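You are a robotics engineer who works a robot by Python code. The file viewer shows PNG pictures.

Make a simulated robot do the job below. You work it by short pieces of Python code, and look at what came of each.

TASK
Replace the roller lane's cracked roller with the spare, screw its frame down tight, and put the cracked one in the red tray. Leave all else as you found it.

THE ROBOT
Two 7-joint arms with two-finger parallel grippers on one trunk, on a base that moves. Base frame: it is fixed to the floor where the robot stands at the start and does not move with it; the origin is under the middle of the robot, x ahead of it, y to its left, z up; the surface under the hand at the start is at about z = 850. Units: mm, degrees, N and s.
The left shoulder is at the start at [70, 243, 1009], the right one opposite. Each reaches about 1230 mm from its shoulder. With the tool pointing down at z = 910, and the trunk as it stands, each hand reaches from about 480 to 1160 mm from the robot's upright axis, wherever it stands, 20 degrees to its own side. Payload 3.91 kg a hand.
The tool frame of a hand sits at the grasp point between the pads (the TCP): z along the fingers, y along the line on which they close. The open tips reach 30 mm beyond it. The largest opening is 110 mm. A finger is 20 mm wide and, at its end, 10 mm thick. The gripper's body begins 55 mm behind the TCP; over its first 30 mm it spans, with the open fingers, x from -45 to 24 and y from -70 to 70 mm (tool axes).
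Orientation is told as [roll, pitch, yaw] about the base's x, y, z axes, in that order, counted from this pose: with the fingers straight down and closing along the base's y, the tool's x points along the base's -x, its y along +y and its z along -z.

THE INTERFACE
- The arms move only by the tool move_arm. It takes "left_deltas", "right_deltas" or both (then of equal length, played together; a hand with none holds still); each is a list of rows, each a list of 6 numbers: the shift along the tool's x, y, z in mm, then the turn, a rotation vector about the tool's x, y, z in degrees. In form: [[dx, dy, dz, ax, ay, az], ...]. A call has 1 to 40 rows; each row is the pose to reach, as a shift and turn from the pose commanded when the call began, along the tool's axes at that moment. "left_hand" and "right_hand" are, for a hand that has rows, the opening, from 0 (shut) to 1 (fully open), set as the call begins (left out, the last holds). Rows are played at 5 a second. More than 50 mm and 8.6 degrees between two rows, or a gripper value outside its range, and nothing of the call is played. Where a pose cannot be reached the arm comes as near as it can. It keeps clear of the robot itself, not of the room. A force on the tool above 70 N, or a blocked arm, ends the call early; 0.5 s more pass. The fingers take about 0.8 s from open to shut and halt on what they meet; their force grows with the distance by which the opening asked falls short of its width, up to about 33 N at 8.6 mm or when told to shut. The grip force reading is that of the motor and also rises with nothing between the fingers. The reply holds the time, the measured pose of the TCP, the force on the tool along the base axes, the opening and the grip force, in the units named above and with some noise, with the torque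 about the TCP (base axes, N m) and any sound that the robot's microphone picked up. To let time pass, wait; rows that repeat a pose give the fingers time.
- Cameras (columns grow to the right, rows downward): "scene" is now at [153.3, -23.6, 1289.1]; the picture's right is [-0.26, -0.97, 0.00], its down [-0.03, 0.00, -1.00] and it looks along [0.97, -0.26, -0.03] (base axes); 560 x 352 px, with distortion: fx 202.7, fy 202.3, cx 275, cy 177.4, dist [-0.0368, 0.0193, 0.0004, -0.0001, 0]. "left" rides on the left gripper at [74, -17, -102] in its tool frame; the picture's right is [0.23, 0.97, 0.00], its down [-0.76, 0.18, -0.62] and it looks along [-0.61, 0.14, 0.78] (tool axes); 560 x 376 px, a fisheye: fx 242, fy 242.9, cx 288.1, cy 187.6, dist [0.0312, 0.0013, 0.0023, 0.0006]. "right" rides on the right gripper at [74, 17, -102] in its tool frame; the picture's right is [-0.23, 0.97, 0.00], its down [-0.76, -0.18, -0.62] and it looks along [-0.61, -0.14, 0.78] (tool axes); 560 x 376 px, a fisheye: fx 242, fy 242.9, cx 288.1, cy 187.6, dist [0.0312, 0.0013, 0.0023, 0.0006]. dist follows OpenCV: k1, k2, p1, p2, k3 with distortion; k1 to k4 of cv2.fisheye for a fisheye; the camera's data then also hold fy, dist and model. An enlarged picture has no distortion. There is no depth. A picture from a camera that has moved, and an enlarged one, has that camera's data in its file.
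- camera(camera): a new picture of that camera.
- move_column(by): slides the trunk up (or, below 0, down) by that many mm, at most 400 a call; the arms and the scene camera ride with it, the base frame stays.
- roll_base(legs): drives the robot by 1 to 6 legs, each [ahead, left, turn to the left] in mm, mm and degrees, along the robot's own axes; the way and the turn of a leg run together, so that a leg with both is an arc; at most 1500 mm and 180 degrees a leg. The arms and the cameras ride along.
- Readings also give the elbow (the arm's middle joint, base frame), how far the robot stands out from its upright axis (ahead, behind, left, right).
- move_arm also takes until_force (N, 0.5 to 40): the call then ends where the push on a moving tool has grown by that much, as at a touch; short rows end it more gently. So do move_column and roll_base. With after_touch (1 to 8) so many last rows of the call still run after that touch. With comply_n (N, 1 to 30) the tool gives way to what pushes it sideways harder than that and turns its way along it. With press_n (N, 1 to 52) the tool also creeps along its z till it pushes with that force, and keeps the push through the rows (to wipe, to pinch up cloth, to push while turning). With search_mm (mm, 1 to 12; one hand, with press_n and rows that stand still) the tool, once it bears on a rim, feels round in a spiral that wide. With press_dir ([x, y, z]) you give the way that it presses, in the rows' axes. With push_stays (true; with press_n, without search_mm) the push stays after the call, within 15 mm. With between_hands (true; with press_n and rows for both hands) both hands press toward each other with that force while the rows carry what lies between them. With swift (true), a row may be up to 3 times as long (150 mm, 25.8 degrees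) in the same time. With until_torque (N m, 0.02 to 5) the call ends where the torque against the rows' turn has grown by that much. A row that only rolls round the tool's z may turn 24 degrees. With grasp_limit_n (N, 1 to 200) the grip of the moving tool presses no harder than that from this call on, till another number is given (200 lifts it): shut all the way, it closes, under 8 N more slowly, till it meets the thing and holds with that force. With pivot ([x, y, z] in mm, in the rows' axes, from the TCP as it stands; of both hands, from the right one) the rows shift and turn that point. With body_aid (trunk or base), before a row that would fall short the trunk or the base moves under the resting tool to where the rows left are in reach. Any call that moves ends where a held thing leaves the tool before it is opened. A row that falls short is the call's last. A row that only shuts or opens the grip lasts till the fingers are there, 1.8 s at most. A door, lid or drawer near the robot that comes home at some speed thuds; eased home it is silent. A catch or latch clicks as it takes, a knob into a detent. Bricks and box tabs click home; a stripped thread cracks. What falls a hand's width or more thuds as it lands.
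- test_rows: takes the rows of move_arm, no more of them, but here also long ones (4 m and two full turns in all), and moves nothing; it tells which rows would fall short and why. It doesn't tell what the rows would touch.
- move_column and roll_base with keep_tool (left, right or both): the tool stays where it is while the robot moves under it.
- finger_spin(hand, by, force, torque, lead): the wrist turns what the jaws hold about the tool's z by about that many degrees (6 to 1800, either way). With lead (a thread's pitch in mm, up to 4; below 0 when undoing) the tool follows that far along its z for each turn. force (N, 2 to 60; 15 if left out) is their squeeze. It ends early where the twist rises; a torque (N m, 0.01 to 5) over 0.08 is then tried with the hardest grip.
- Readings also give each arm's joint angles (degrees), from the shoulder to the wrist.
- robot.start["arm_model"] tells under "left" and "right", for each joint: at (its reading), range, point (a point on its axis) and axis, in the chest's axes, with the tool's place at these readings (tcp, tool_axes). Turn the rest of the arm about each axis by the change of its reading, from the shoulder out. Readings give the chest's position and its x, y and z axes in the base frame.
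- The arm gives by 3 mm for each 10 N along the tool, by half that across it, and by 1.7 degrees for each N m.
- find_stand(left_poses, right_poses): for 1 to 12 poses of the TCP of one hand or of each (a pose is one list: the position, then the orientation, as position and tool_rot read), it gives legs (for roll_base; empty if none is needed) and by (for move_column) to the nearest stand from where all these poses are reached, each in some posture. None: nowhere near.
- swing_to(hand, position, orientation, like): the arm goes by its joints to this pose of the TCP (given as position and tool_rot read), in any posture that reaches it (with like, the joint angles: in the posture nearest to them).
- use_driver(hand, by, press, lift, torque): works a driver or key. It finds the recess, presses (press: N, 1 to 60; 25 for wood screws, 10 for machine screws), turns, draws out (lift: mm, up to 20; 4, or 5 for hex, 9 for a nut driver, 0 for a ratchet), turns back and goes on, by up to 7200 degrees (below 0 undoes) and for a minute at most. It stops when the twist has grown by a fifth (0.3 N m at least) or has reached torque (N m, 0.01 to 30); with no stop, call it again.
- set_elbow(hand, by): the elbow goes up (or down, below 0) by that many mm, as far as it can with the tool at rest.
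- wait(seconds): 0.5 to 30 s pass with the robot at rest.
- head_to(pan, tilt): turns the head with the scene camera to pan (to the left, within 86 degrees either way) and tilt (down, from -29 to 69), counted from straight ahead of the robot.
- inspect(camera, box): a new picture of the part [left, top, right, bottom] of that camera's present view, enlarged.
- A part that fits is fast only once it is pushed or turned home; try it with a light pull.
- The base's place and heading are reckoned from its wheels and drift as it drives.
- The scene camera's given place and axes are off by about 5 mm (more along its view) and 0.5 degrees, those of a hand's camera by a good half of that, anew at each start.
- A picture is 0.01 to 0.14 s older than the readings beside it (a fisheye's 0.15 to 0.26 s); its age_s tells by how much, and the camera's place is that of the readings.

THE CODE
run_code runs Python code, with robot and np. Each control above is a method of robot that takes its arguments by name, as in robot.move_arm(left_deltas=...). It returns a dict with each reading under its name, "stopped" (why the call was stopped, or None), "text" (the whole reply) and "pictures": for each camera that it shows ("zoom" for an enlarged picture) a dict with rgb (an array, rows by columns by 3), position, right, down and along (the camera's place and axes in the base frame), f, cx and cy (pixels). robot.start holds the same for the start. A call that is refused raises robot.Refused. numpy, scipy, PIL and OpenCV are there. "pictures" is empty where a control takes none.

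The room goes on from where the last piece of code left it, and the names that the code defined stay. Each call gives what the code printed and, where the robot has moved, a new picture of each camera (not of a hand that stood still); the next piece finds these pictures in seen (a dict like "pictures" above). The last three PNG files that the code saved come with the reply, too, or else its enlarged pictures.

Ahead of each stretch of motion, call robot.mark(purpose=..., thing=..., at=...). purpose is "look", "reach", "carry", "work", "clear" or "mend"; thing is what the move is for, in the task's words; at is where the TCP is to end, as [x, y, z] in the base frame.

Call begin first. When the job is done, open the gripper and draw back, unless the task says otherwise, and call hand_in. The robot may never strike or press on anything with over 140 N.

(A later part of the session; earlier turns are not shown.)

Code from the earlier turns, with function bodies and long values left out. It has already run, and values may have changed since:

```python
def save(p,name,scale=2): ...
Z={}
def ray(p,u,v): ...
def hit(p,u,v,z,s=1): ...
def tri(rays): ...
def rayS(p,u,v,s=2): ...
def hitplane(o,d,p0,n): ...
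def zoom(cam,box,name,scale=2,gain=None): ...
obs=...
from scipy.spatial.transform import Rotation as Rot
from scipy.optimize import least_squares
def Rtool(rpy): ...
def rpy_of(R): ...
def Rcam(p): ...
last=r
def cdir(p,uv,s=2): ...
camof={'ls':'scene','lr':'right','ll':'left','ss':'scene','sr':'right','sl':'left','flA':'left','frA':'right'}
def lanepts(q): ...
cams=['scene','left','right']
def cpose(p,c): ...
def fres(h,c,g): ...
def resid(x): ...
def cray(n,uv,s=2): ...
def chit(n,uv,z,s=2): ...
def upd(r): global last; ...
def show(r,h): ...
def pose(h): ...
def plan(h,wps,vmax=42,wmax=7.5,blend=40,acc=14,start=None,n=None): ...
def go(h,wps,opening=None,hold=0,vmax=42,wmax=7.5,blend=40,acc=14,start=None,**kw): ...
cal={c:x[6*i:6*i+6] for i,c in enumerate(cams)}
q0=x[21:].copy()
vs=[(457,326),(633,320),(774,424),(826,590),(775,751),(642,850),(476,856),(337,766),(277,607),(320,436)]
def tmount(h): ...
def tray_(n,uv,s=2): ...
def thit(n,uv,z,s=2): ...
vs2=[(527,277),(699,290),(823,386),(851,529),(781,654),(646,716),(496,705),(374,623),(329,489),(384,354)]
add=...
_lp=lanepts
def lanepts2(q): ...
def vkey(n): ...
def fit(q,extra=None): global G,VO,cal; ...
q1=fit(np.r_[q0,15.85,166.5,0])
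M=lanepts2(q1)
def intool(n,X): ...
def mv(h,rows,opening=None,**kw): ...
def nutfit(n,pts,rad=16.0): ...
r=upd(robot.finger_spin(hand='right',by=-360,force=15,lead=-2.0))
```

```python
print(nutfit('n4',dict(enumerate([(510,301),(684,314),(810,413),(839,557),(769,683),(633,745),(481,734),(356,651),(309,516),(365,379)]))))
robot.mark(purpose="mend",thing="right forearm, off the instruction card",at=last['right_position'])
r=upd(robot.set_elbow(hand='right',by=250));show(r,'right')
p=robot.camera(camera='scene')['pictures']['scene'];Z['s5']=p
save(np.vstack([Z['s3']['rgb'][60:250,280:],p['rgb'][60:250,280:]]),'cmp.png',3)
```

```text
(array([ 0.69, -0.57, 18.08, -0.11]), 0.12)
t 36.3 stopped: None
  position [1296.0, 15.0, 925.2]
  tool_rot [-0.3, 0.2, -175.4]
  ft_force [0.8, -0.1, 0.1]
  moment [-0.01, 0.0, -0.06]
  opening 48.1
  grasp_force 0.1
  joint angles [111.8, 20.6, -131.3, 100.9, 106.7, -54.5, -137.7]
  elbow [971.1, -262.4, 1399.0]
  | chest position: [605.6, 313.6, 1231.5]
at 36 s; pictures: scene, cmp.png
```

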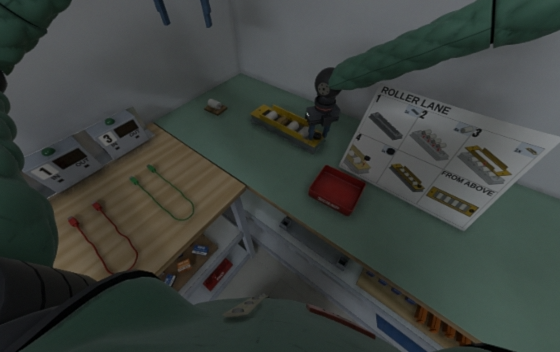

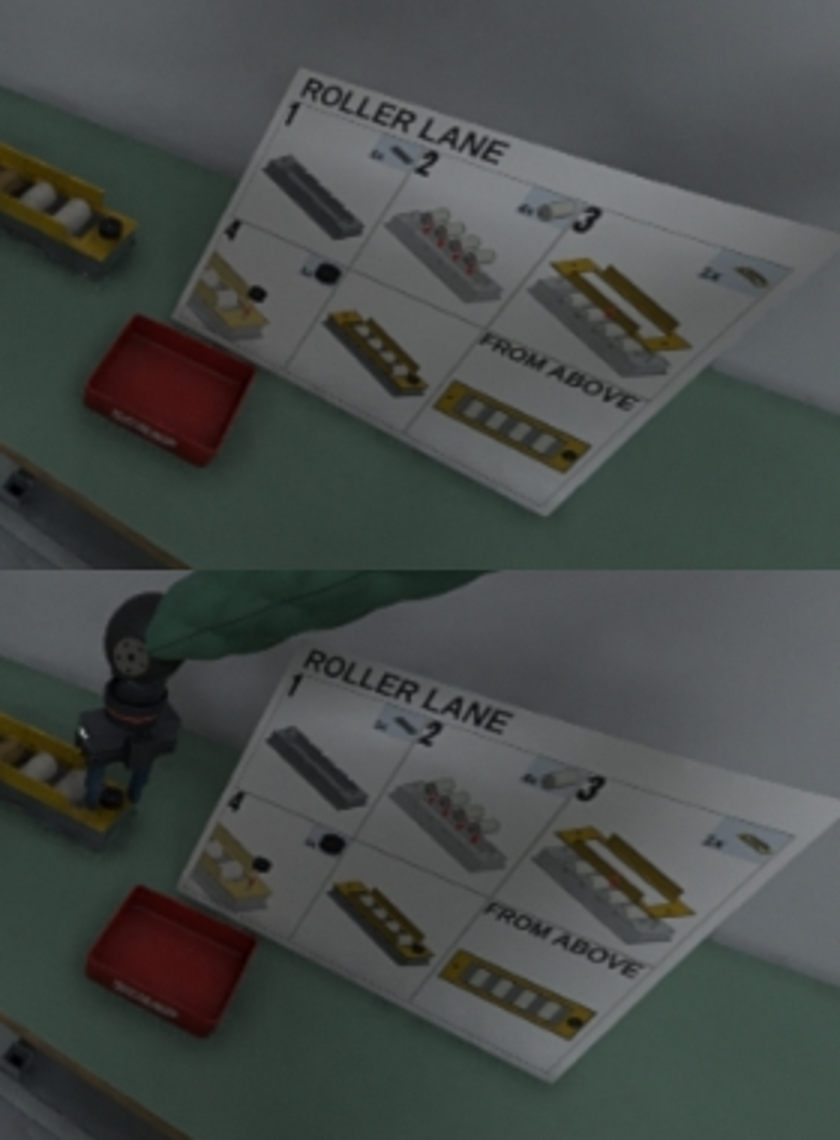

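```python
print(hit(Z['s3'],280+545/3,60+518/3,852),hit(Z['s5'],280+553/3,60+(1084-570)/3,852))
def studdepth(n,c,uv):
    zs=np.linspace(c[2],c[2]+12,241);e=[abs(np.linalg.norm(thit(n,uv,z)[:2]-c[:2])-3.0) for z in zs];return zs[int(np.argmin(e))]-c[2]
print(studdepth('n2',np.array([.55,.33,21.08]),(590,519)),studdepth('n3',np.array([-1.56,-.23,16.42]),(589,586)),studdepth('n4',np.array([.69,-.57,18.08]),(576,534)))
robot.mark(purpose="work",thing="thumb nut of the frame (unscrew)",at=[1296,16,935])
r=upd(robot.finger_spin(hand='right',by=-720,force=15,lead=-1.0));show(r,'right')
p=zoom('right',[230,110,340,220],'n5');camof['n5']='right'
p=zoom('scene',[296,112,344,146],'ns5');camof['ns5']='scene'
```

```text
[ 853.56 -315.56  852.  ] [ 857.31 -327.11  852.  ]
3.8000000000000007 4.149999999999999 5.149999999999999
t 72.6 stopped: None
  position [1296.0, 15.3, 928.9]
  tool_rot [0.1, -0.6, -175.5]
  ft_force [0.4, -0.1, -0.3]
  moment [-0.04, 0.01, 0.01]
  opening 48.1
  grasp_force 0.1
  joint angles [80.9, 30.9, -89.4, 100.5, 81.4, -87.5, -135.3]
  elbow [933.5, -336.7, 1154.5]
  | chest position: [605.2, 313.1, 1231.6]
  | fingers rolled: -720.0
  | strokes: 5
n5 (560, 560, 3) 1173.1 [1372.6    3.9 1030.7]
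ns5 (350, 560, 3) 2052.5 [ 729.2  280.2 1430. ]
at 73 s; pictures: scene, right, n5.png, ns5.png
```

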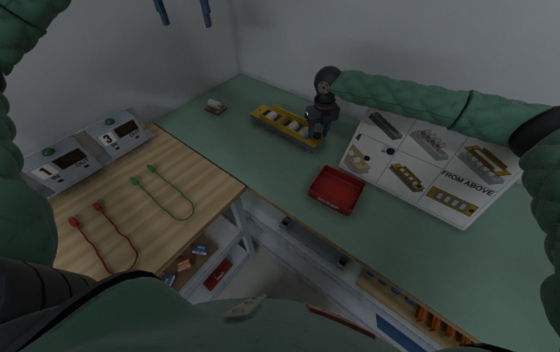

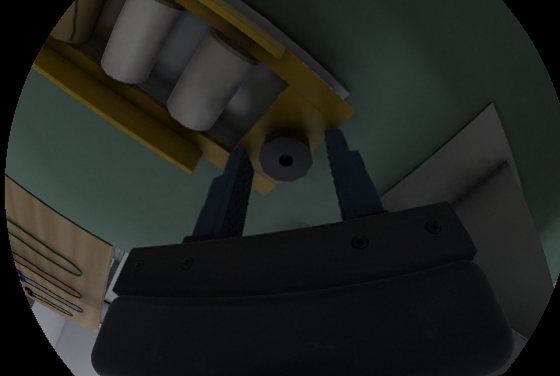

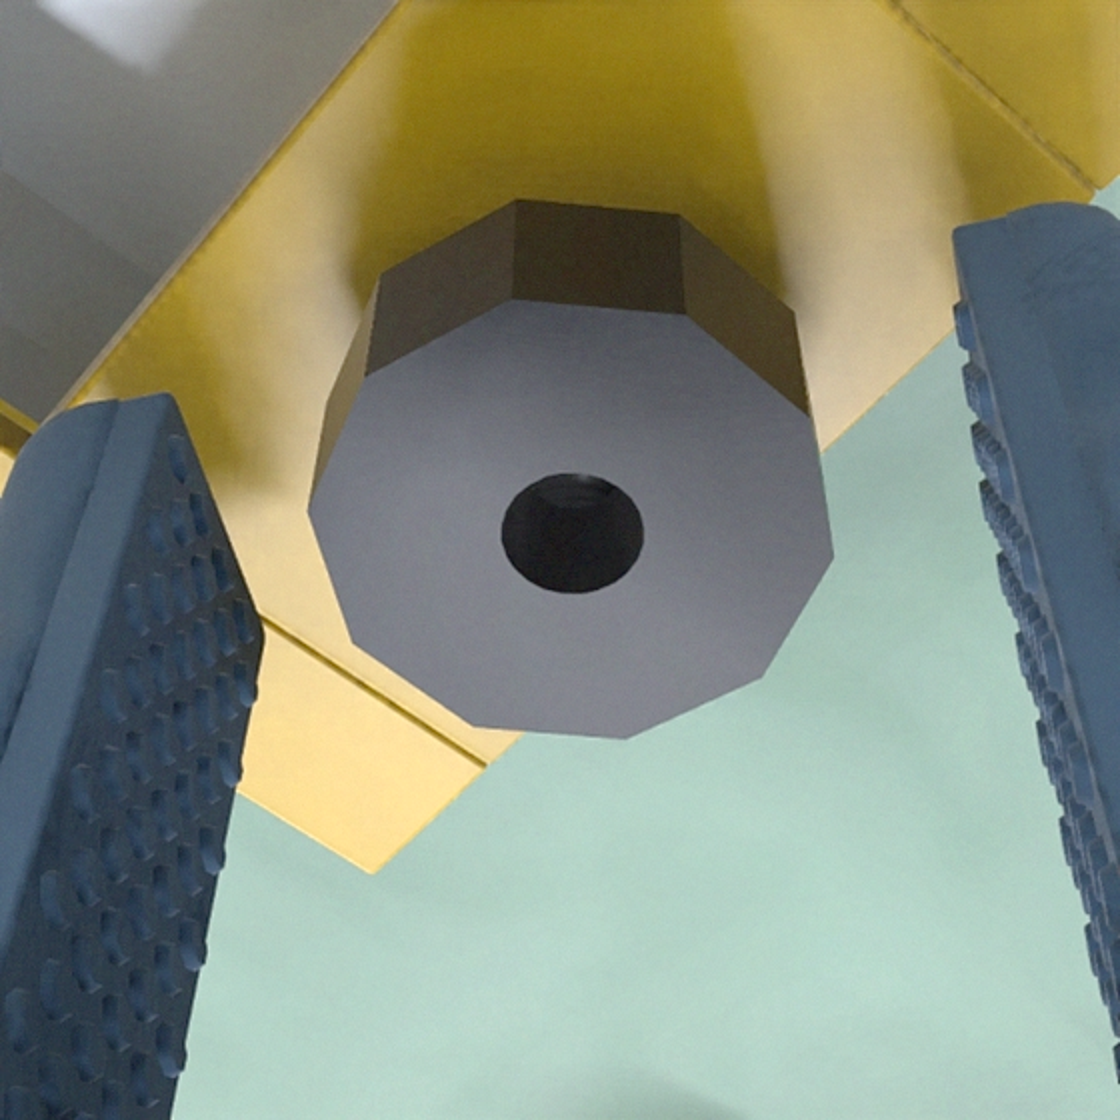

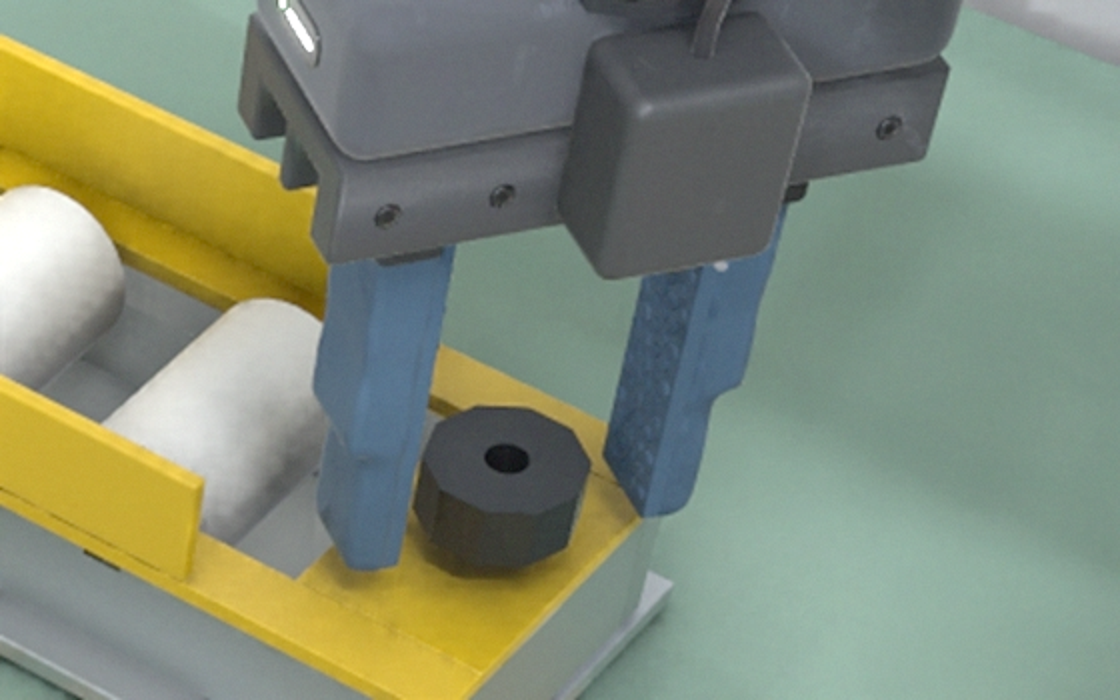

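```python
print(nutfit('n5',dict(enumerate([(512,299),(685,314),(808,413),(834,557),(763,679),(626,740),(476,727),(352,643),(308,509),(366,374)]))))
robot.mark(purpose="mend",thing="right forearm, off the instruction card",at=last['right_position'])
r=upd(robot.move_column(by=140,keep_tool='both'));show(r,'right');print(r['left_position'],r['left_tool_rot'],r['left_elbow'])
p=zoom('right',[230,110,340,220],'n6');camof['n6']='right'
```

```text
(array([ 0.31, -0.83, 19.2 ,  0.78]), 0.11)
t 75.4 stopped: None
  position [1296.2, 16.8, 928.5]
  tool_rot [0.1, -0.7, -175.5]
  ft_force [0.1, 0.7, 0.0]
  moment [0.0, -0.03, 0.0]
  opening 48.1
  grasp_force 0.0
  joint angles [73.2, 29.1, -94.0, 95.2, 73.8, -79.5, -136.9]
  elbow [932.1, -316.5, 1226.9]
  | chest position: [606.2, 312.4, 1372.1]
[1415.0, 400.6, 1281.5] [0.0, 0.1, -20.5] [1181.8, 832.9, 1344.1]
n6 (560, 560, 3) 1173.1 [1371.4    6.  1030.3]
at 75 s; pictures: scene, n6.png
```

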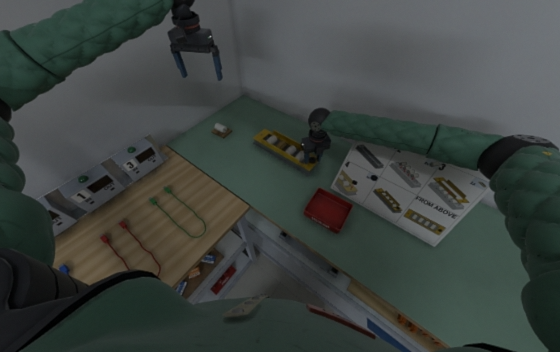

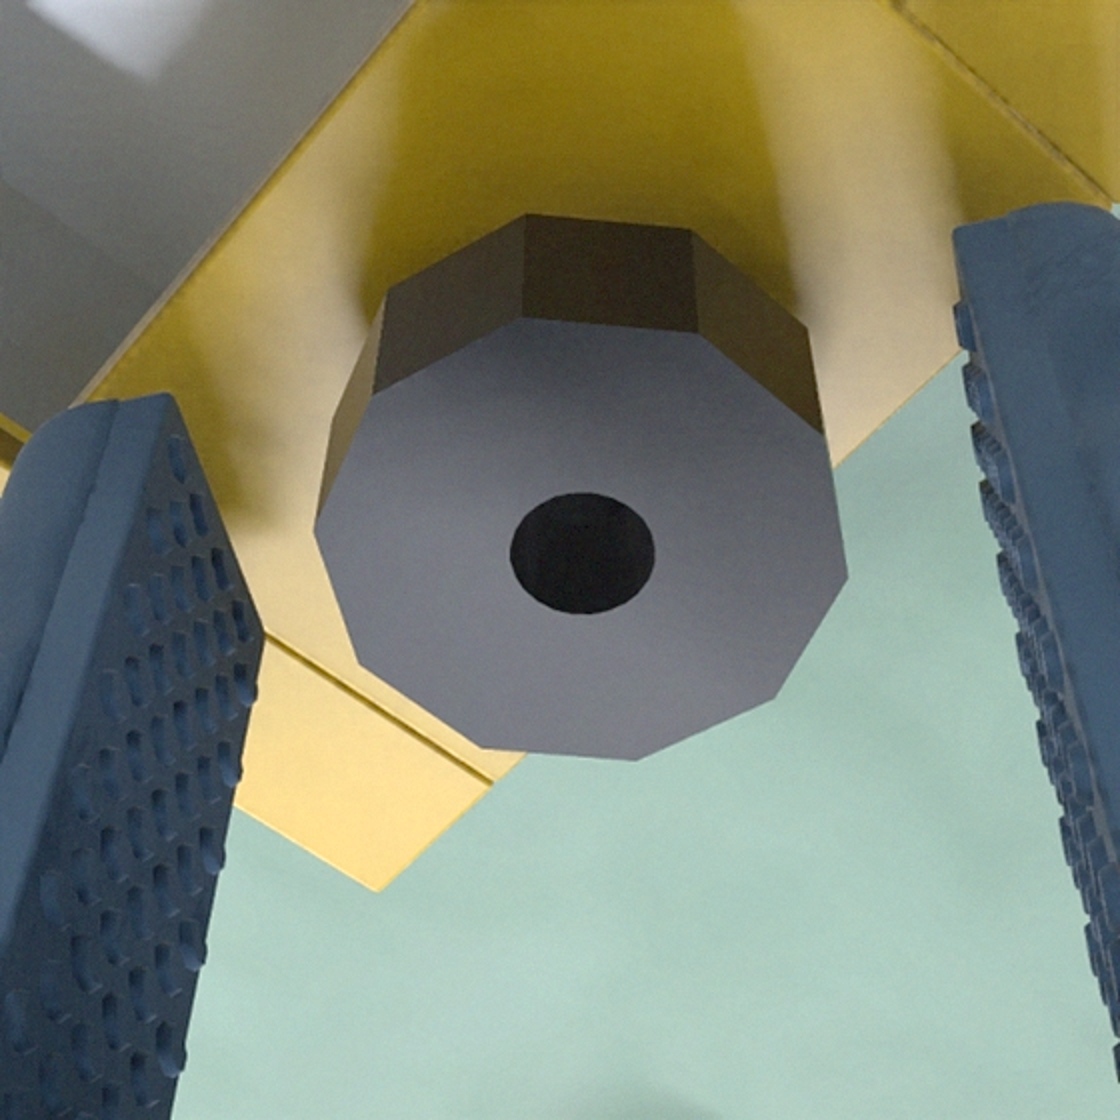

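```python
print(nutfit('n6',dict(enumerate([(522,317),(697,333),(822,433),(848,577),(775,699),(637,760),(484,747),(359,663),(315,528),(374,393)]))))
robot.mark(purpose="work",thing="thumb nut of the frame (unscrew)",at=[1296,16,935])
r=upd(robot.finger_spin(hand='right',by=-1080,force=15,lead=-1.0));show(r,'right')
p=zoom('right',[230,110,340,220],'n7');camof['n7']='right'
p=zoom('scene',[286,138,334,172],'ns7');camof['ns7']='scene'
```

```text
(array([ 0.13, -0.22, 17.08,  0.8 ]), 0.09)
t 94.9 stopped: it has come off its thread and is still held
  position [1296.6, 15.9, 934.7]
  tool_rot [0.5, -0.8, -165.3]
  ft_force [0.3, 0.3, -0.5]
  moment [0.04, 0.0, 0.04]
  opening 31.5
  grasp_force 16.1
  joint angles [68.4, 29.1, -87.0, 95.5, 70.1, -84.9, -148.5]
  elbow [918.7, -313.3, 1192.3]
  | chest position: [606.0, 312.4, 1372.1]
  | fingers rolled: -370.0
  | strokes: 3
  | stopped: it has come off its thread and is still held
n7 (560, 560, 3) 1173.1 [1372.9   19.5 1035.7]
ns7 (350, 560, 3) 2072.4 [ 730.7  280.4 1571.1]
at 95 s; pictures: scene, right, n7.png, ns7.png
```

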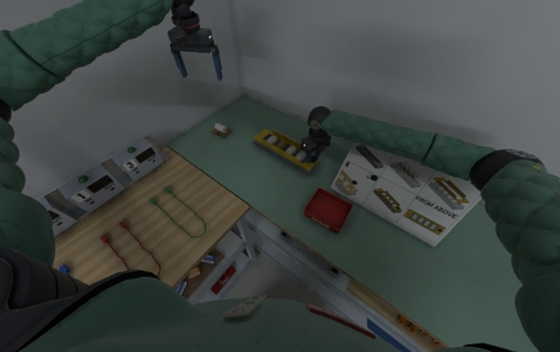

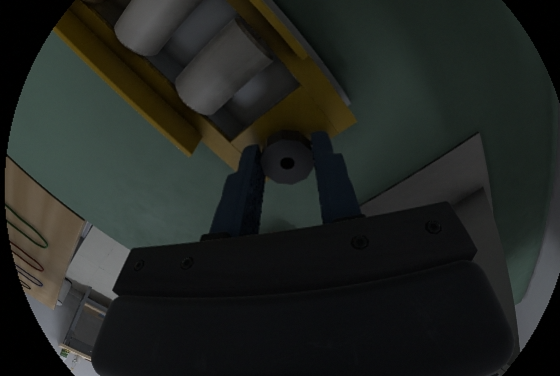

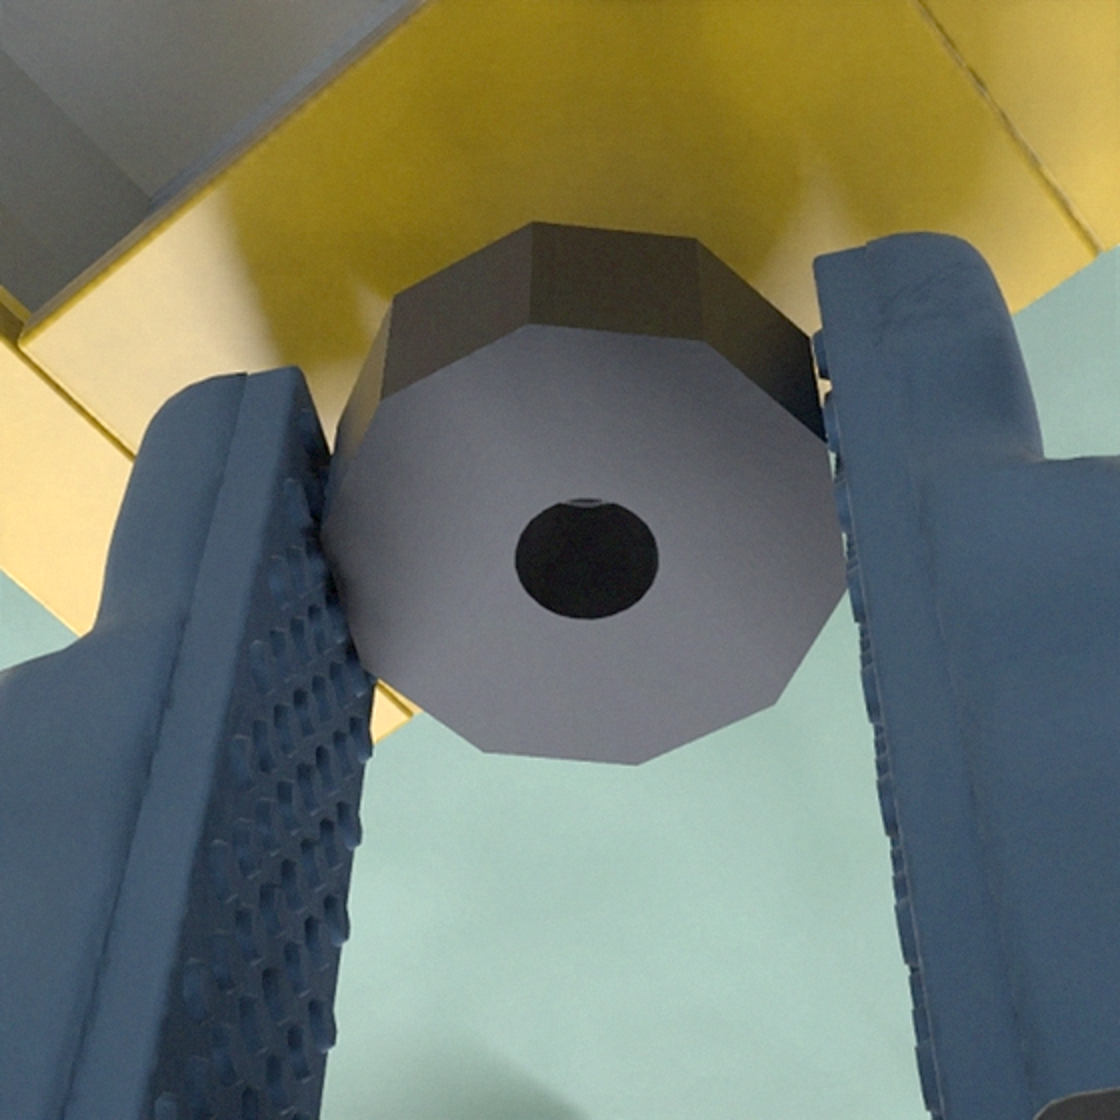

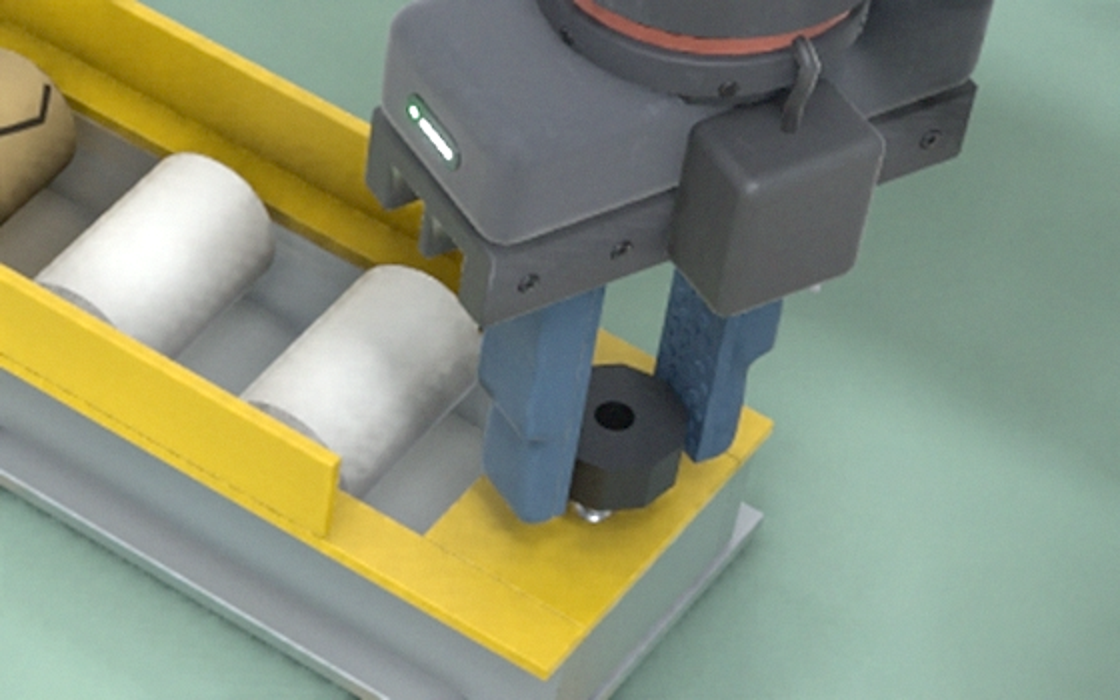

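```python
nutoff=pose('right');print(nutfit('n7',{0:(528,324),1:(702,341),4:(776,704),5:(638,765),6:(485,751),9:(381,399)}))
rr=plan('right',[([1296.6,15.9,1150],[0,0,-165.3]),([1310,-120,1225],-165.3)],vmax=36,blend=70,acc=8)
rl=plan('left',[([1409.6,114.7,1120],40.57),([1409.6,114.7,985],40.57)],vmax=42,blend=70)
print(len(rr),len(rl),np.array(rr[:4]))
rl=[[0.]*6]*3+rl
N=max(len(rr),len(rl));rr+=[rr[-1]]*(N-len(rr));rl+=[rl[-1]]*(N-len(rl))
t=robot.test_rows(left_deltas=rl,right_deltas=rr)['text'];print(t)
if 'every row' in t:
    robot.mark(purpose="reach",thing="roller lane's frame",at=[1409.6,114.7,925])
    r=upd(robot.move_arm(left_deltas=rl,right_deltas=rr));show(r,'right');show(r,'left')
    p=zoom('left',[150,5,430,250],'f1');camof['f1']='left'
    p=zoom('scene',[245,120,335,178],'fs1');camof['fs1']='scene'
```

```text
(array([-0.76, -0.2 , 17.75,  1.23]), 0.06)
15 15 [[ -0.05   0.03  -3.71   0.01   0.01   0.  ]
 [ -0.21   0.13 -14.85   0.03   0.06   0.  ]
 [ -0.47   0.29 -33.41   0.08   0.12   0.  ]
 [ -0.83   0.52 -59.4    0.14   0.22   0.  ]]
every row is in reach
t 99.7 stopped: None
  position [1308.5, -120.4, 1224.9]
  tool_rot [-0.2, 0.3, -165.3]
  ft_force [-0.4, 1.4, -0.5]
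  moment [0.01, -0.04, 0.01]
  opening 30.6
  grasp_force 32.4
  joint angles [84.0, 38.5, -76.2, 97.2, 86.1, -100.0, -157.6]
  elbow [881.3, -378.1, 1336.8]
  | left joints allow a turn about the tool's z of: [290.0, -60.0]
  | right joints allow a turn about the tool's z of: [330.0, -10.0]
  | chest position: [606.1, 308.4, 1371.9]
t 99.7 stopped: None
  position [1409.2, 113.7, 988.7]
  tool_rot [0.0, 0.2, 40.7]
  ft_force [1.2, -0.6, 0.1]
  moment [0.0, 0.0, 0.04]
  opening 110.1
  grasp_force 0.1
  joint angles [68.3, 31.8, -78.5, 90.1, 71.3, -89.2, 117.8]
  elbow [1251.3, 601.7, 1201.2]
  | left joints allow a turn about the tool's z of: [290.0, -60.0]
  | right joints allow a turn about the tool's z of: [330.0, -10.0]
  | chest position: [606.1, 308.4, 1371.9]
f1 (560, 560, 3) 348.3 [1362.1   52.6 1091.3]
fs1 (350, 560, 3) 1214.0 [ 731.   275.8 1570.9]
at 100 s; pictures: scene, right, left, f1.png, fs1.png
```

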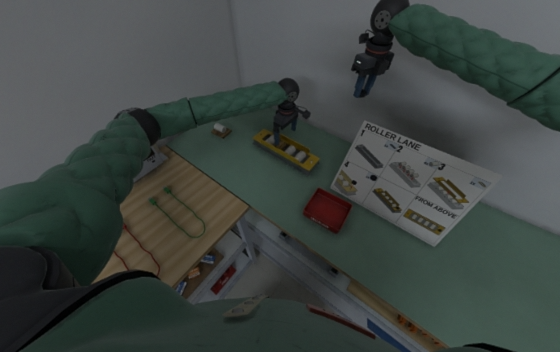

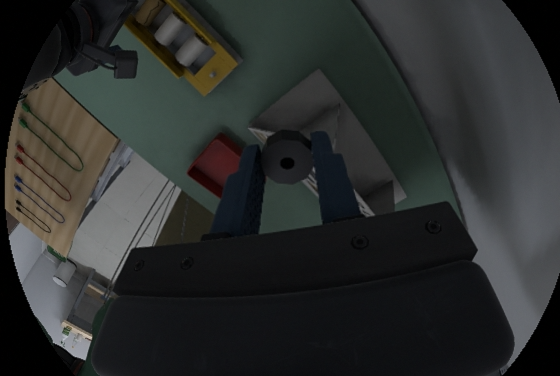

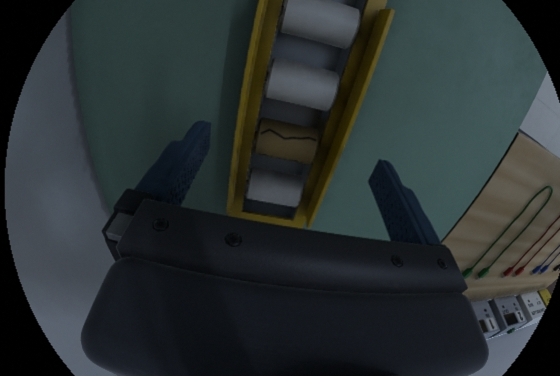

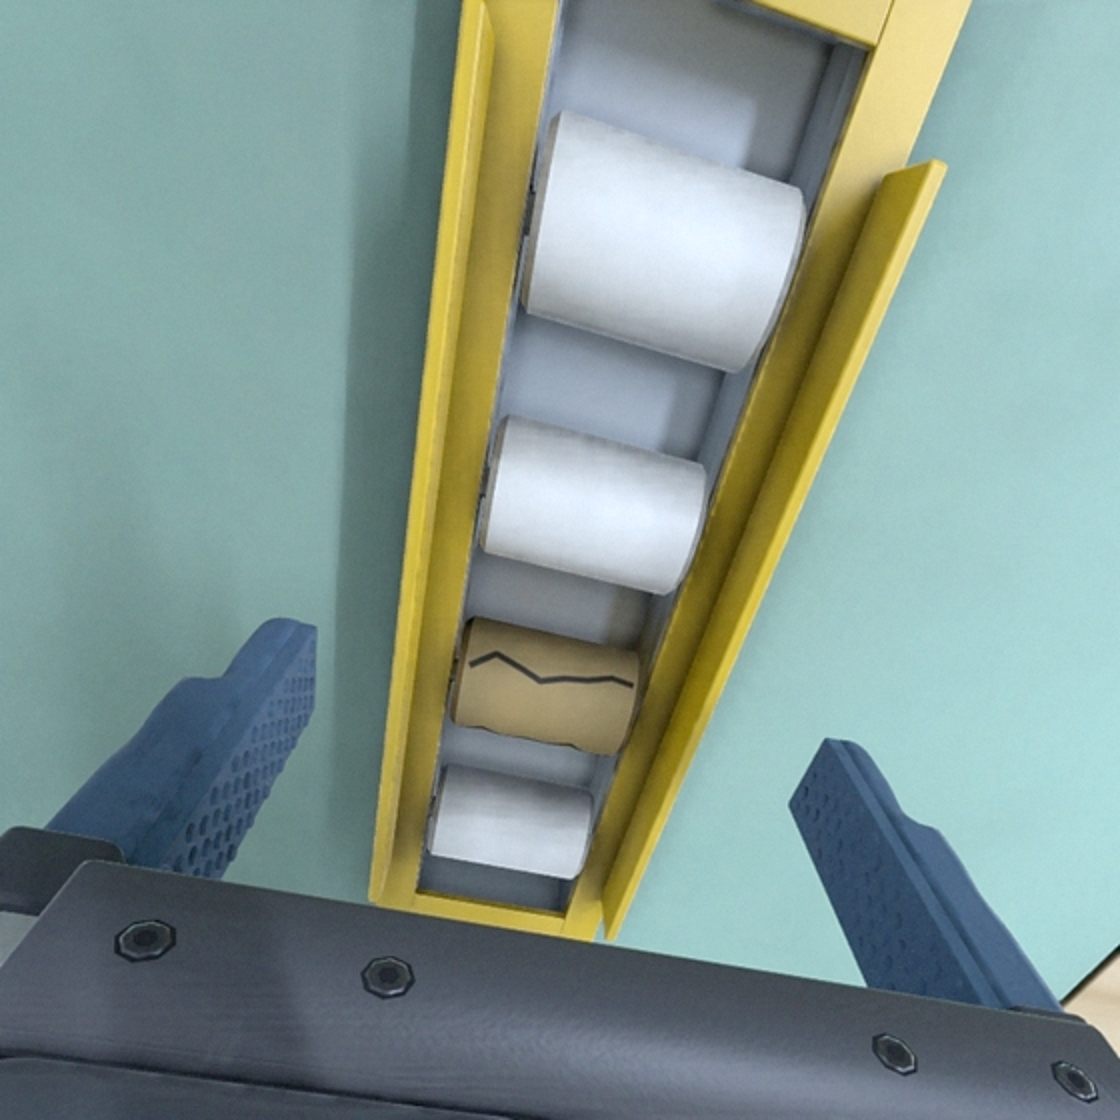

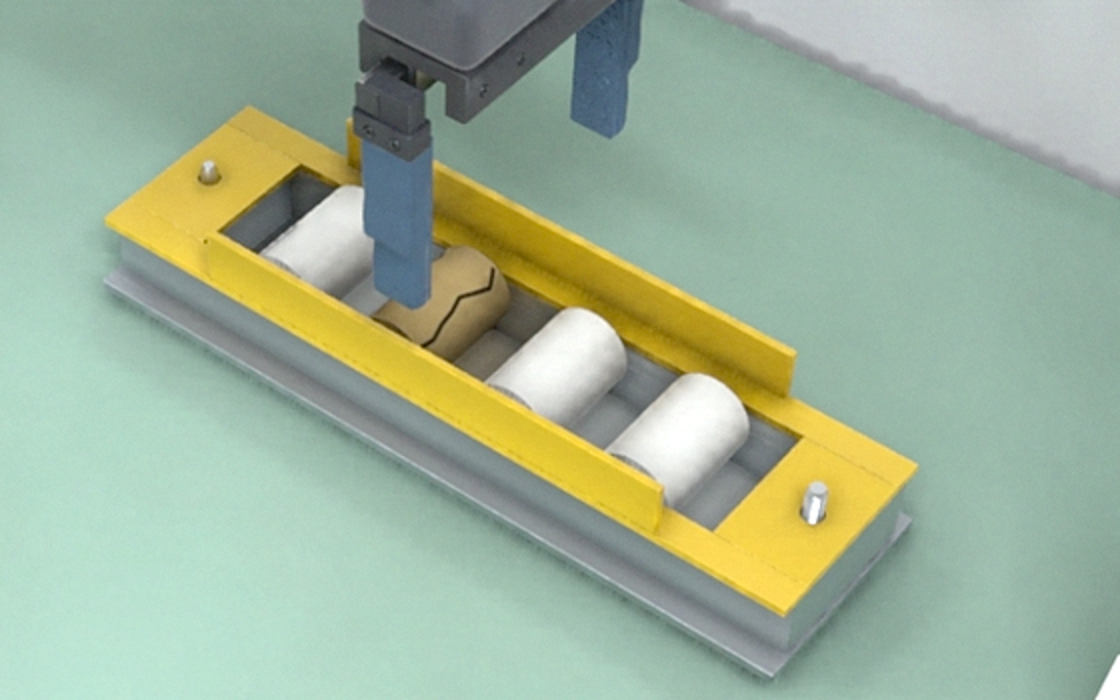

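```python
p=zoom('left',[245,0,405,130],'f1a');camof['f1a']='left'
p=zoom('left',[220,115,345,235],'f1b');camof['f1b']='left'
```

```text
f1a (560, 560, 3) 642.0 [1362.1   52.6 1091.3]
f1b (560, 560, 3) 1032.6 [1362.1   52.6 1091.3]
at 100 s; pictures: f1a.png, f1b.png
```

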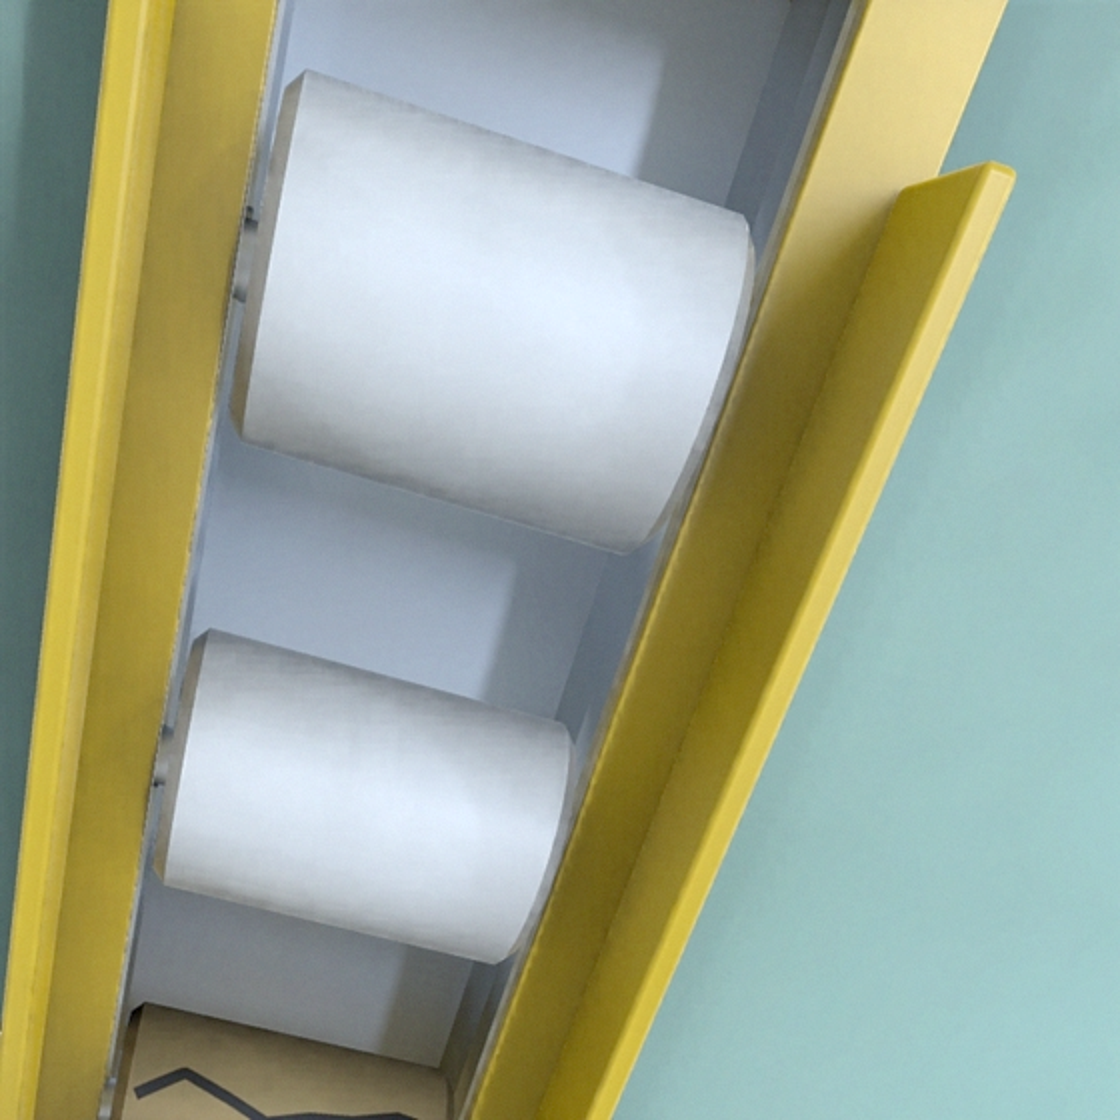

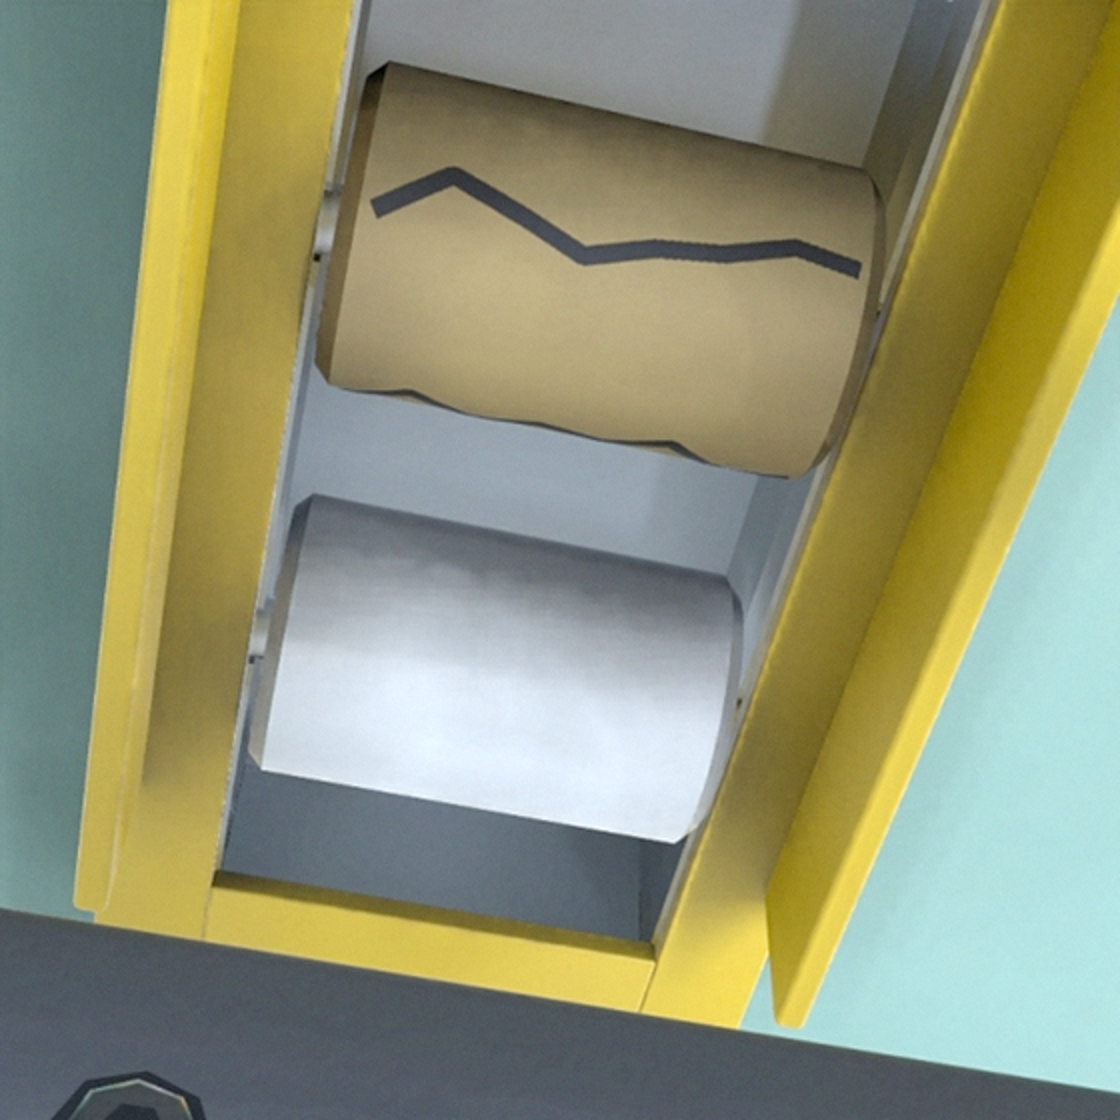

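```python
def pnp(pts,lines=(),x0=(0,0,0,0),tilt=0.15,yaw0=0):
    """lane-frame points -> pose of the lane in the tool frame; returns tcp in lane frame and tool yaw in lane frame"""
    def T(x): return Rtool([x[4],x[5],x[3]]),x[:3]
    def f(x):
        R,t=T(x);res=[]
        for n,uv,X in pts:
            o,d=tray_(n,uv);res+=list(np.cross(np.array(X)-(t+R@o),R@d)/0.25)
        for n,uv,X,ax in lines:
            o,d=tray_(n,uv);nn=np.cross(R@d,np.eye(3)[ax]);nn/=np.linalg.norm(nn);res.append(nn@(np.array(X)-(t+R@o))/0.25)
        return res+[x[4]/tilt,x[5]/tilt]
    s=least_squares(f,np.r_[x0,0,0],loss='soft_l1');print('tcp in lane',s.x,'cost',round(s.cost,1),'max',np.abs(s.fun).max().round(1)*.25);return s.x
def lray(x,n,uv):
    R=Rtool([x[4],x[5],x[3]]);o,d=tray_(n,uv);return x[:3]+R@o,R@d
def lhit(x,n,uv,val,ax=2):
    o,d=lray(x,n,uv);return o+d*(val-o[ax])/d[ax]
WL,WW,RL,RH,W_=125.95,30.86,109.7,23.4,45.7
xf=pnp([('f1',(876,45),(-WL,WW,0)),('f1b',(213,884),(WL,-WW,0)),('f1b',(656,960),(WL,WW,0)),('f1a',(1017,171),(-RL,W_,RH)),('f1b',(801,1029),(RL,W_,RH)),('f1b',(72,907),(RL,-W_,RH))],
       [('f1a',(106,2),(0,-W_,RH),0),('f1a',(612,1118),(0,W_,RH),0),('f1a',(1007,2),(0,W_,0),0)],x0=(0,0,98,0))
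def cyl(x,edges,c0):
    def f(y):
        res=[]
        for n,uv in edges:
            o,d=lray(x,n,uv);nn=np.cross(d,[0,1,0]);nn/=np.linalg.norm(nn);res.append(abs(nn@(np.array([y[0],0,y[1]])-o))-y[2])
        return res+[(y[2]-c0[2])*10]
    return least_squares(f,c0).x
E=[[('f1a',(307,69)),('f1a',(738,211)),('f1a',(244,442)),('f1a',(622,554))],[('f1a',(211,628)),('f1a',(560,722)),('f1a',(165,885)),('f1a',(495,964))],[('f1b',(390,61)),('f1b',(862,169)),('f1b',(330,385)),('f1b',(790,479))],[('f1b',(314,494)),('f1b',(722,574)),('f1b',(262,769)),('f1b',(672,843))]]
for rad in (17,18):
  for e,c in zip(E,(-90,-30,30,90)):
    y=cyl(xf,e,[c,-7,rad]);print(y,[round(float(tri([lray(xf,*k),(np.array([y[0],0,y[1]]),np.array([0,1.,0]))])[0][1]),1) for k in e])
print(lhit(xf,'f1b',(217,871),WL,0))
```

```text
tcp in lane [-2.85  0.24 97.68 -0.01 -0.01 -0.01] cost 2.6 max 0.25
[-86.11   0.92  17.  ] [-26.5, 24.2, -26.3, 24.4]
[-31.05   0.99  17.  ] [-26.5, 24.4, -26.5, 25.1]
[23.94  1.48 17.  ] [-26.6, 24.4, -26.6, 24.3]
[78.92  1.91 17.  ] [-26.7, 24.3, -26.7, 24.4]
[-86.59 -10.88  18.  ] [-26.8, 26.9, -26.6, 27.1]
[-28.29 -10.81  18.  ] [-26.8, 27.1, -26.8, 27.8]
[ 29.93 -10.29  18.  ] [-26.9, 27.1, -26.9, 27.0]
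[88.15 -9.84 18.  ] [-27.0, 27.0, -27.0, 27.1]
[125.95 -30.82  -2.88]
at 100 s; pictures: none, as the robot has not moved
```

```python
LC=np.array([1409.57,114.67,890.58]);LA=40.57;RL_=Rot.from_euler('z',LA,degrees=True).as_matrix()
def l2b(p): return [float(v) for v in LC+RL_@np.array(p,float)]
def b2l(p): return RL_.T@(np.array(p,float)-LC)
CMD={'left':(xf[:3].copy(),Rtool([0.05,0.05,xf[3]]))}
def advance(h,row):
    p,R=CMD[h];CMD[h]=(p+R@np.array(row[:3]),R@Rot.from_rotvec(np.radians(row[3:])).as_matrix())
def gl(h,wps,opening=None,hold=0,vmax=42,wmax=7.5,blend=40,acc=14,test=False,**kw):
    rows=plan(h,wps,vmax,wmax,blend,acc,CMD[h]);rows+=[rows[-1]]*hold
    if test:
        t=robot.test_rows(**{h+'_deltas':rows})['text']
        assert 'every row' in t,t
    r=mv(h,rows,opening,**kw);advance(h,rows[-1])
    print('  cmd',CMD[h][0],rpy_of(CMD[h][1]),'meas',b2l(r[h+'_position']),rpy_of(RL_.T@Rtool(r[h+'_tool_rot'])));return r
r=gl('left',[([0,0,70],0),([0,0,32],0)],opening=104,vmax=25,acc=9,blend=20,hold=1)
r=mv('left',[[0]*6],opening=0)
p=zoom('left',[150,5,430,250],'f2');camof['f2']='left'
p=zoom('scene',[245,120,335,178],'fs2');camof['fs2']='scene'
```

```text
t 101.2 stopped: None
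  position [1409.7, 116.6, 919.9]
  tool_rot [-0.2, -0.1, 40.7]
  ft_force [0.5, 0.2, -0.5]
  moment [0.02, -0.02, 0.03]
  opening 104.0
  grasp_force 0.0
  joint angles [65.0, 31.0, -80.3, 87.0, 68.3, -84.9, 116.4]
  elbow [1239.8, 592.1, 1176.8]
  | left joints allow a turn about the tool's z of: [290.0, -60.0]
  | chest position: [606.0, 308.3, 1371.9]
  cmd [-0.  0. 32.] [ 0.  0. -0.] meas [ 1.35  1.38 29.32] [-0.2  -0.1   0.13]
t 102.5 stopped: None
  position [1410.8, 115.0, 921.1]
  tool_rot [-0.2, -0.1, 40.7]
  ft_force [-0.7, -1.6, 2.1]
  moment [0.33, -0.19, 0.36]
  opening 91.3
  grasp_force 32.4
  joint angles [65.0, 31.0, -80.2, 87.0, 68.3, -84.9, 116.3]
  elbow [1239.8, 592.1, 1176.8]
  | left joints allow a turn about the tool's z of: [290.0, -60.0]
  | chest position: [605.8, 308.2, 1371.9]
f2 (560, 560, 3) 348.3 [1364.6   55.7 1023.8]
fs2 (350, 560, 3) 1214.0 [ 730.7  275.6 1571. ]
at 102 s; pictures: scene, left, f2.png, fs2.png
```

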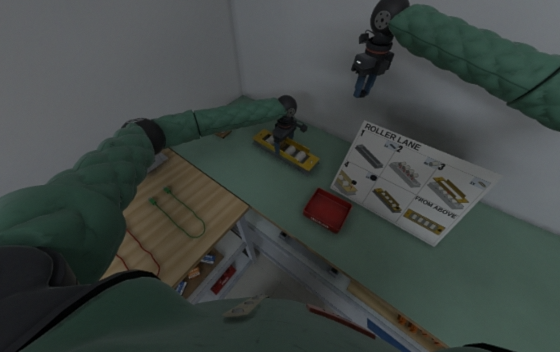

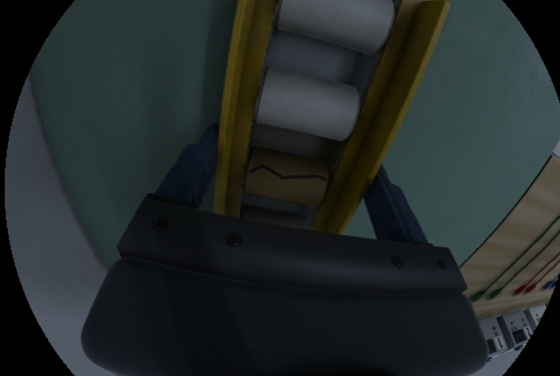

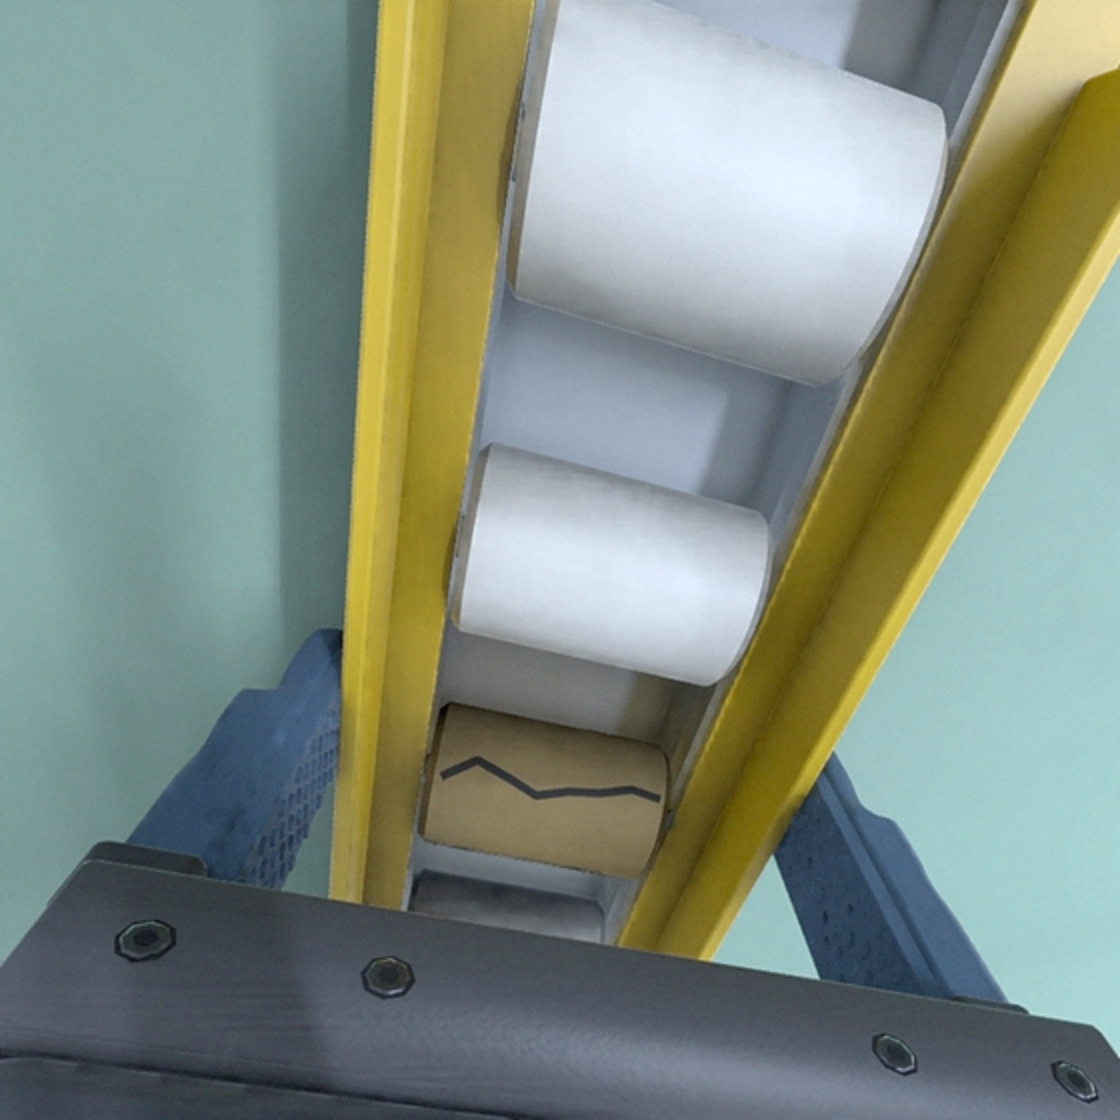

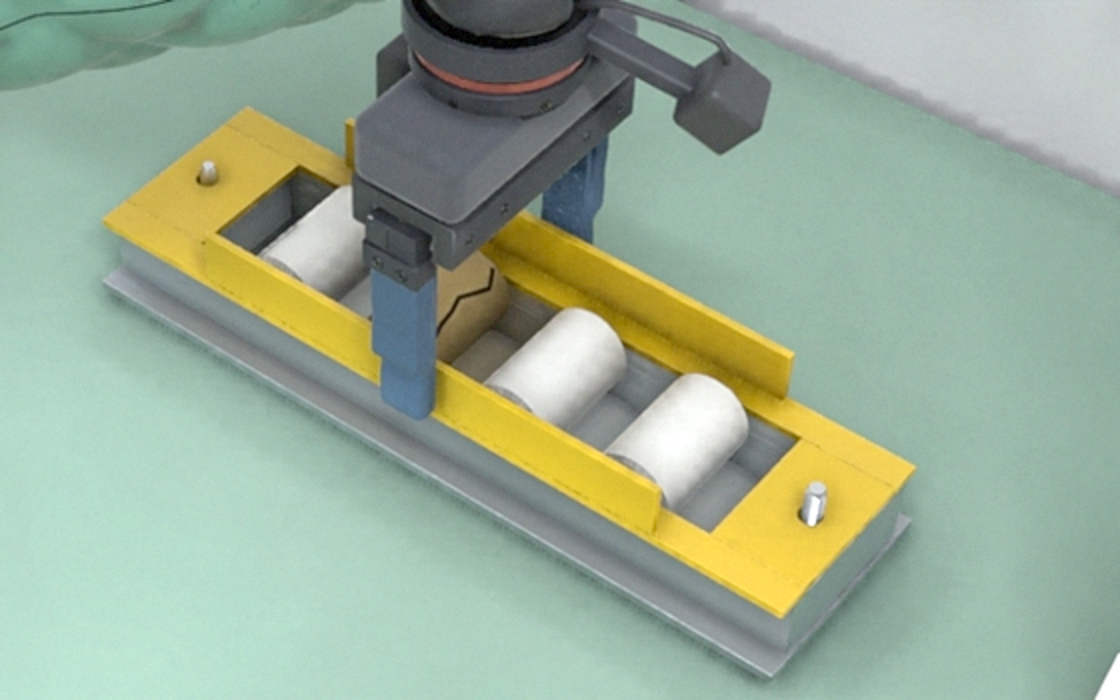

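```python
x2=np.array([0,0,32,0,0,0.])
E2=[[('f2',(660,2)),('f2',(936,104)),('f2',(517,298)),('f2',(815,386))],[('f2',(492,443)),('f2',(756,511)),('f2',(459,630)),('f2',(703,686))],[('f2',(452,703)),('f2',(658,746)),('f2',(424,838)),('f2',(637,877))]]
for e,e1,c in zip(E2,E,(-90,-30,30)):
    for xx,ee in((xf,e1),(x2,e)):
        y=cyl(xx,ee,[c,-7,17.8]);print(y,[round(float(tri([lray(xx,*k),(np.array([y[0],0,y[1]]),np.array([0,1.,0]))])[0][1]),1) for k in ee])
print([lhit(x2,'f2',uv,RH) for uv in((380,2),(330,898),(711,960),(1118,205))])
```

```text
[-86.5   -8.52  17.8 ] [-26.7, 26.3, -26.5, 26.6]
[-87.98  -8.13  17.8 ] [-15.0, 25.9, -27.4, 25.9]
[-28.84  -8.45  17.8 ] [-26.7, 26.6, -26.7, 27.2]
[-30.15  -8.63  17.8 ] [-27.8, 25.6, -27.8, 25.7]
[28.74 -7.94 17.8 ] [-26.8, 26.6, -26.8, 26.5]
[ 30.67 -13.86  17.8 ] [-27.6, 27.7, -28.2, 29.2]
[array([-92.66, -45.41,  23.4 ]), array([ 44.63, -45.59,  23.4 ]), array([44. , 45.6, 23.4]), array([-96.65,  42.54,  23.4 ])]
at 102 s; pictures: none, as the robot has not moved
```

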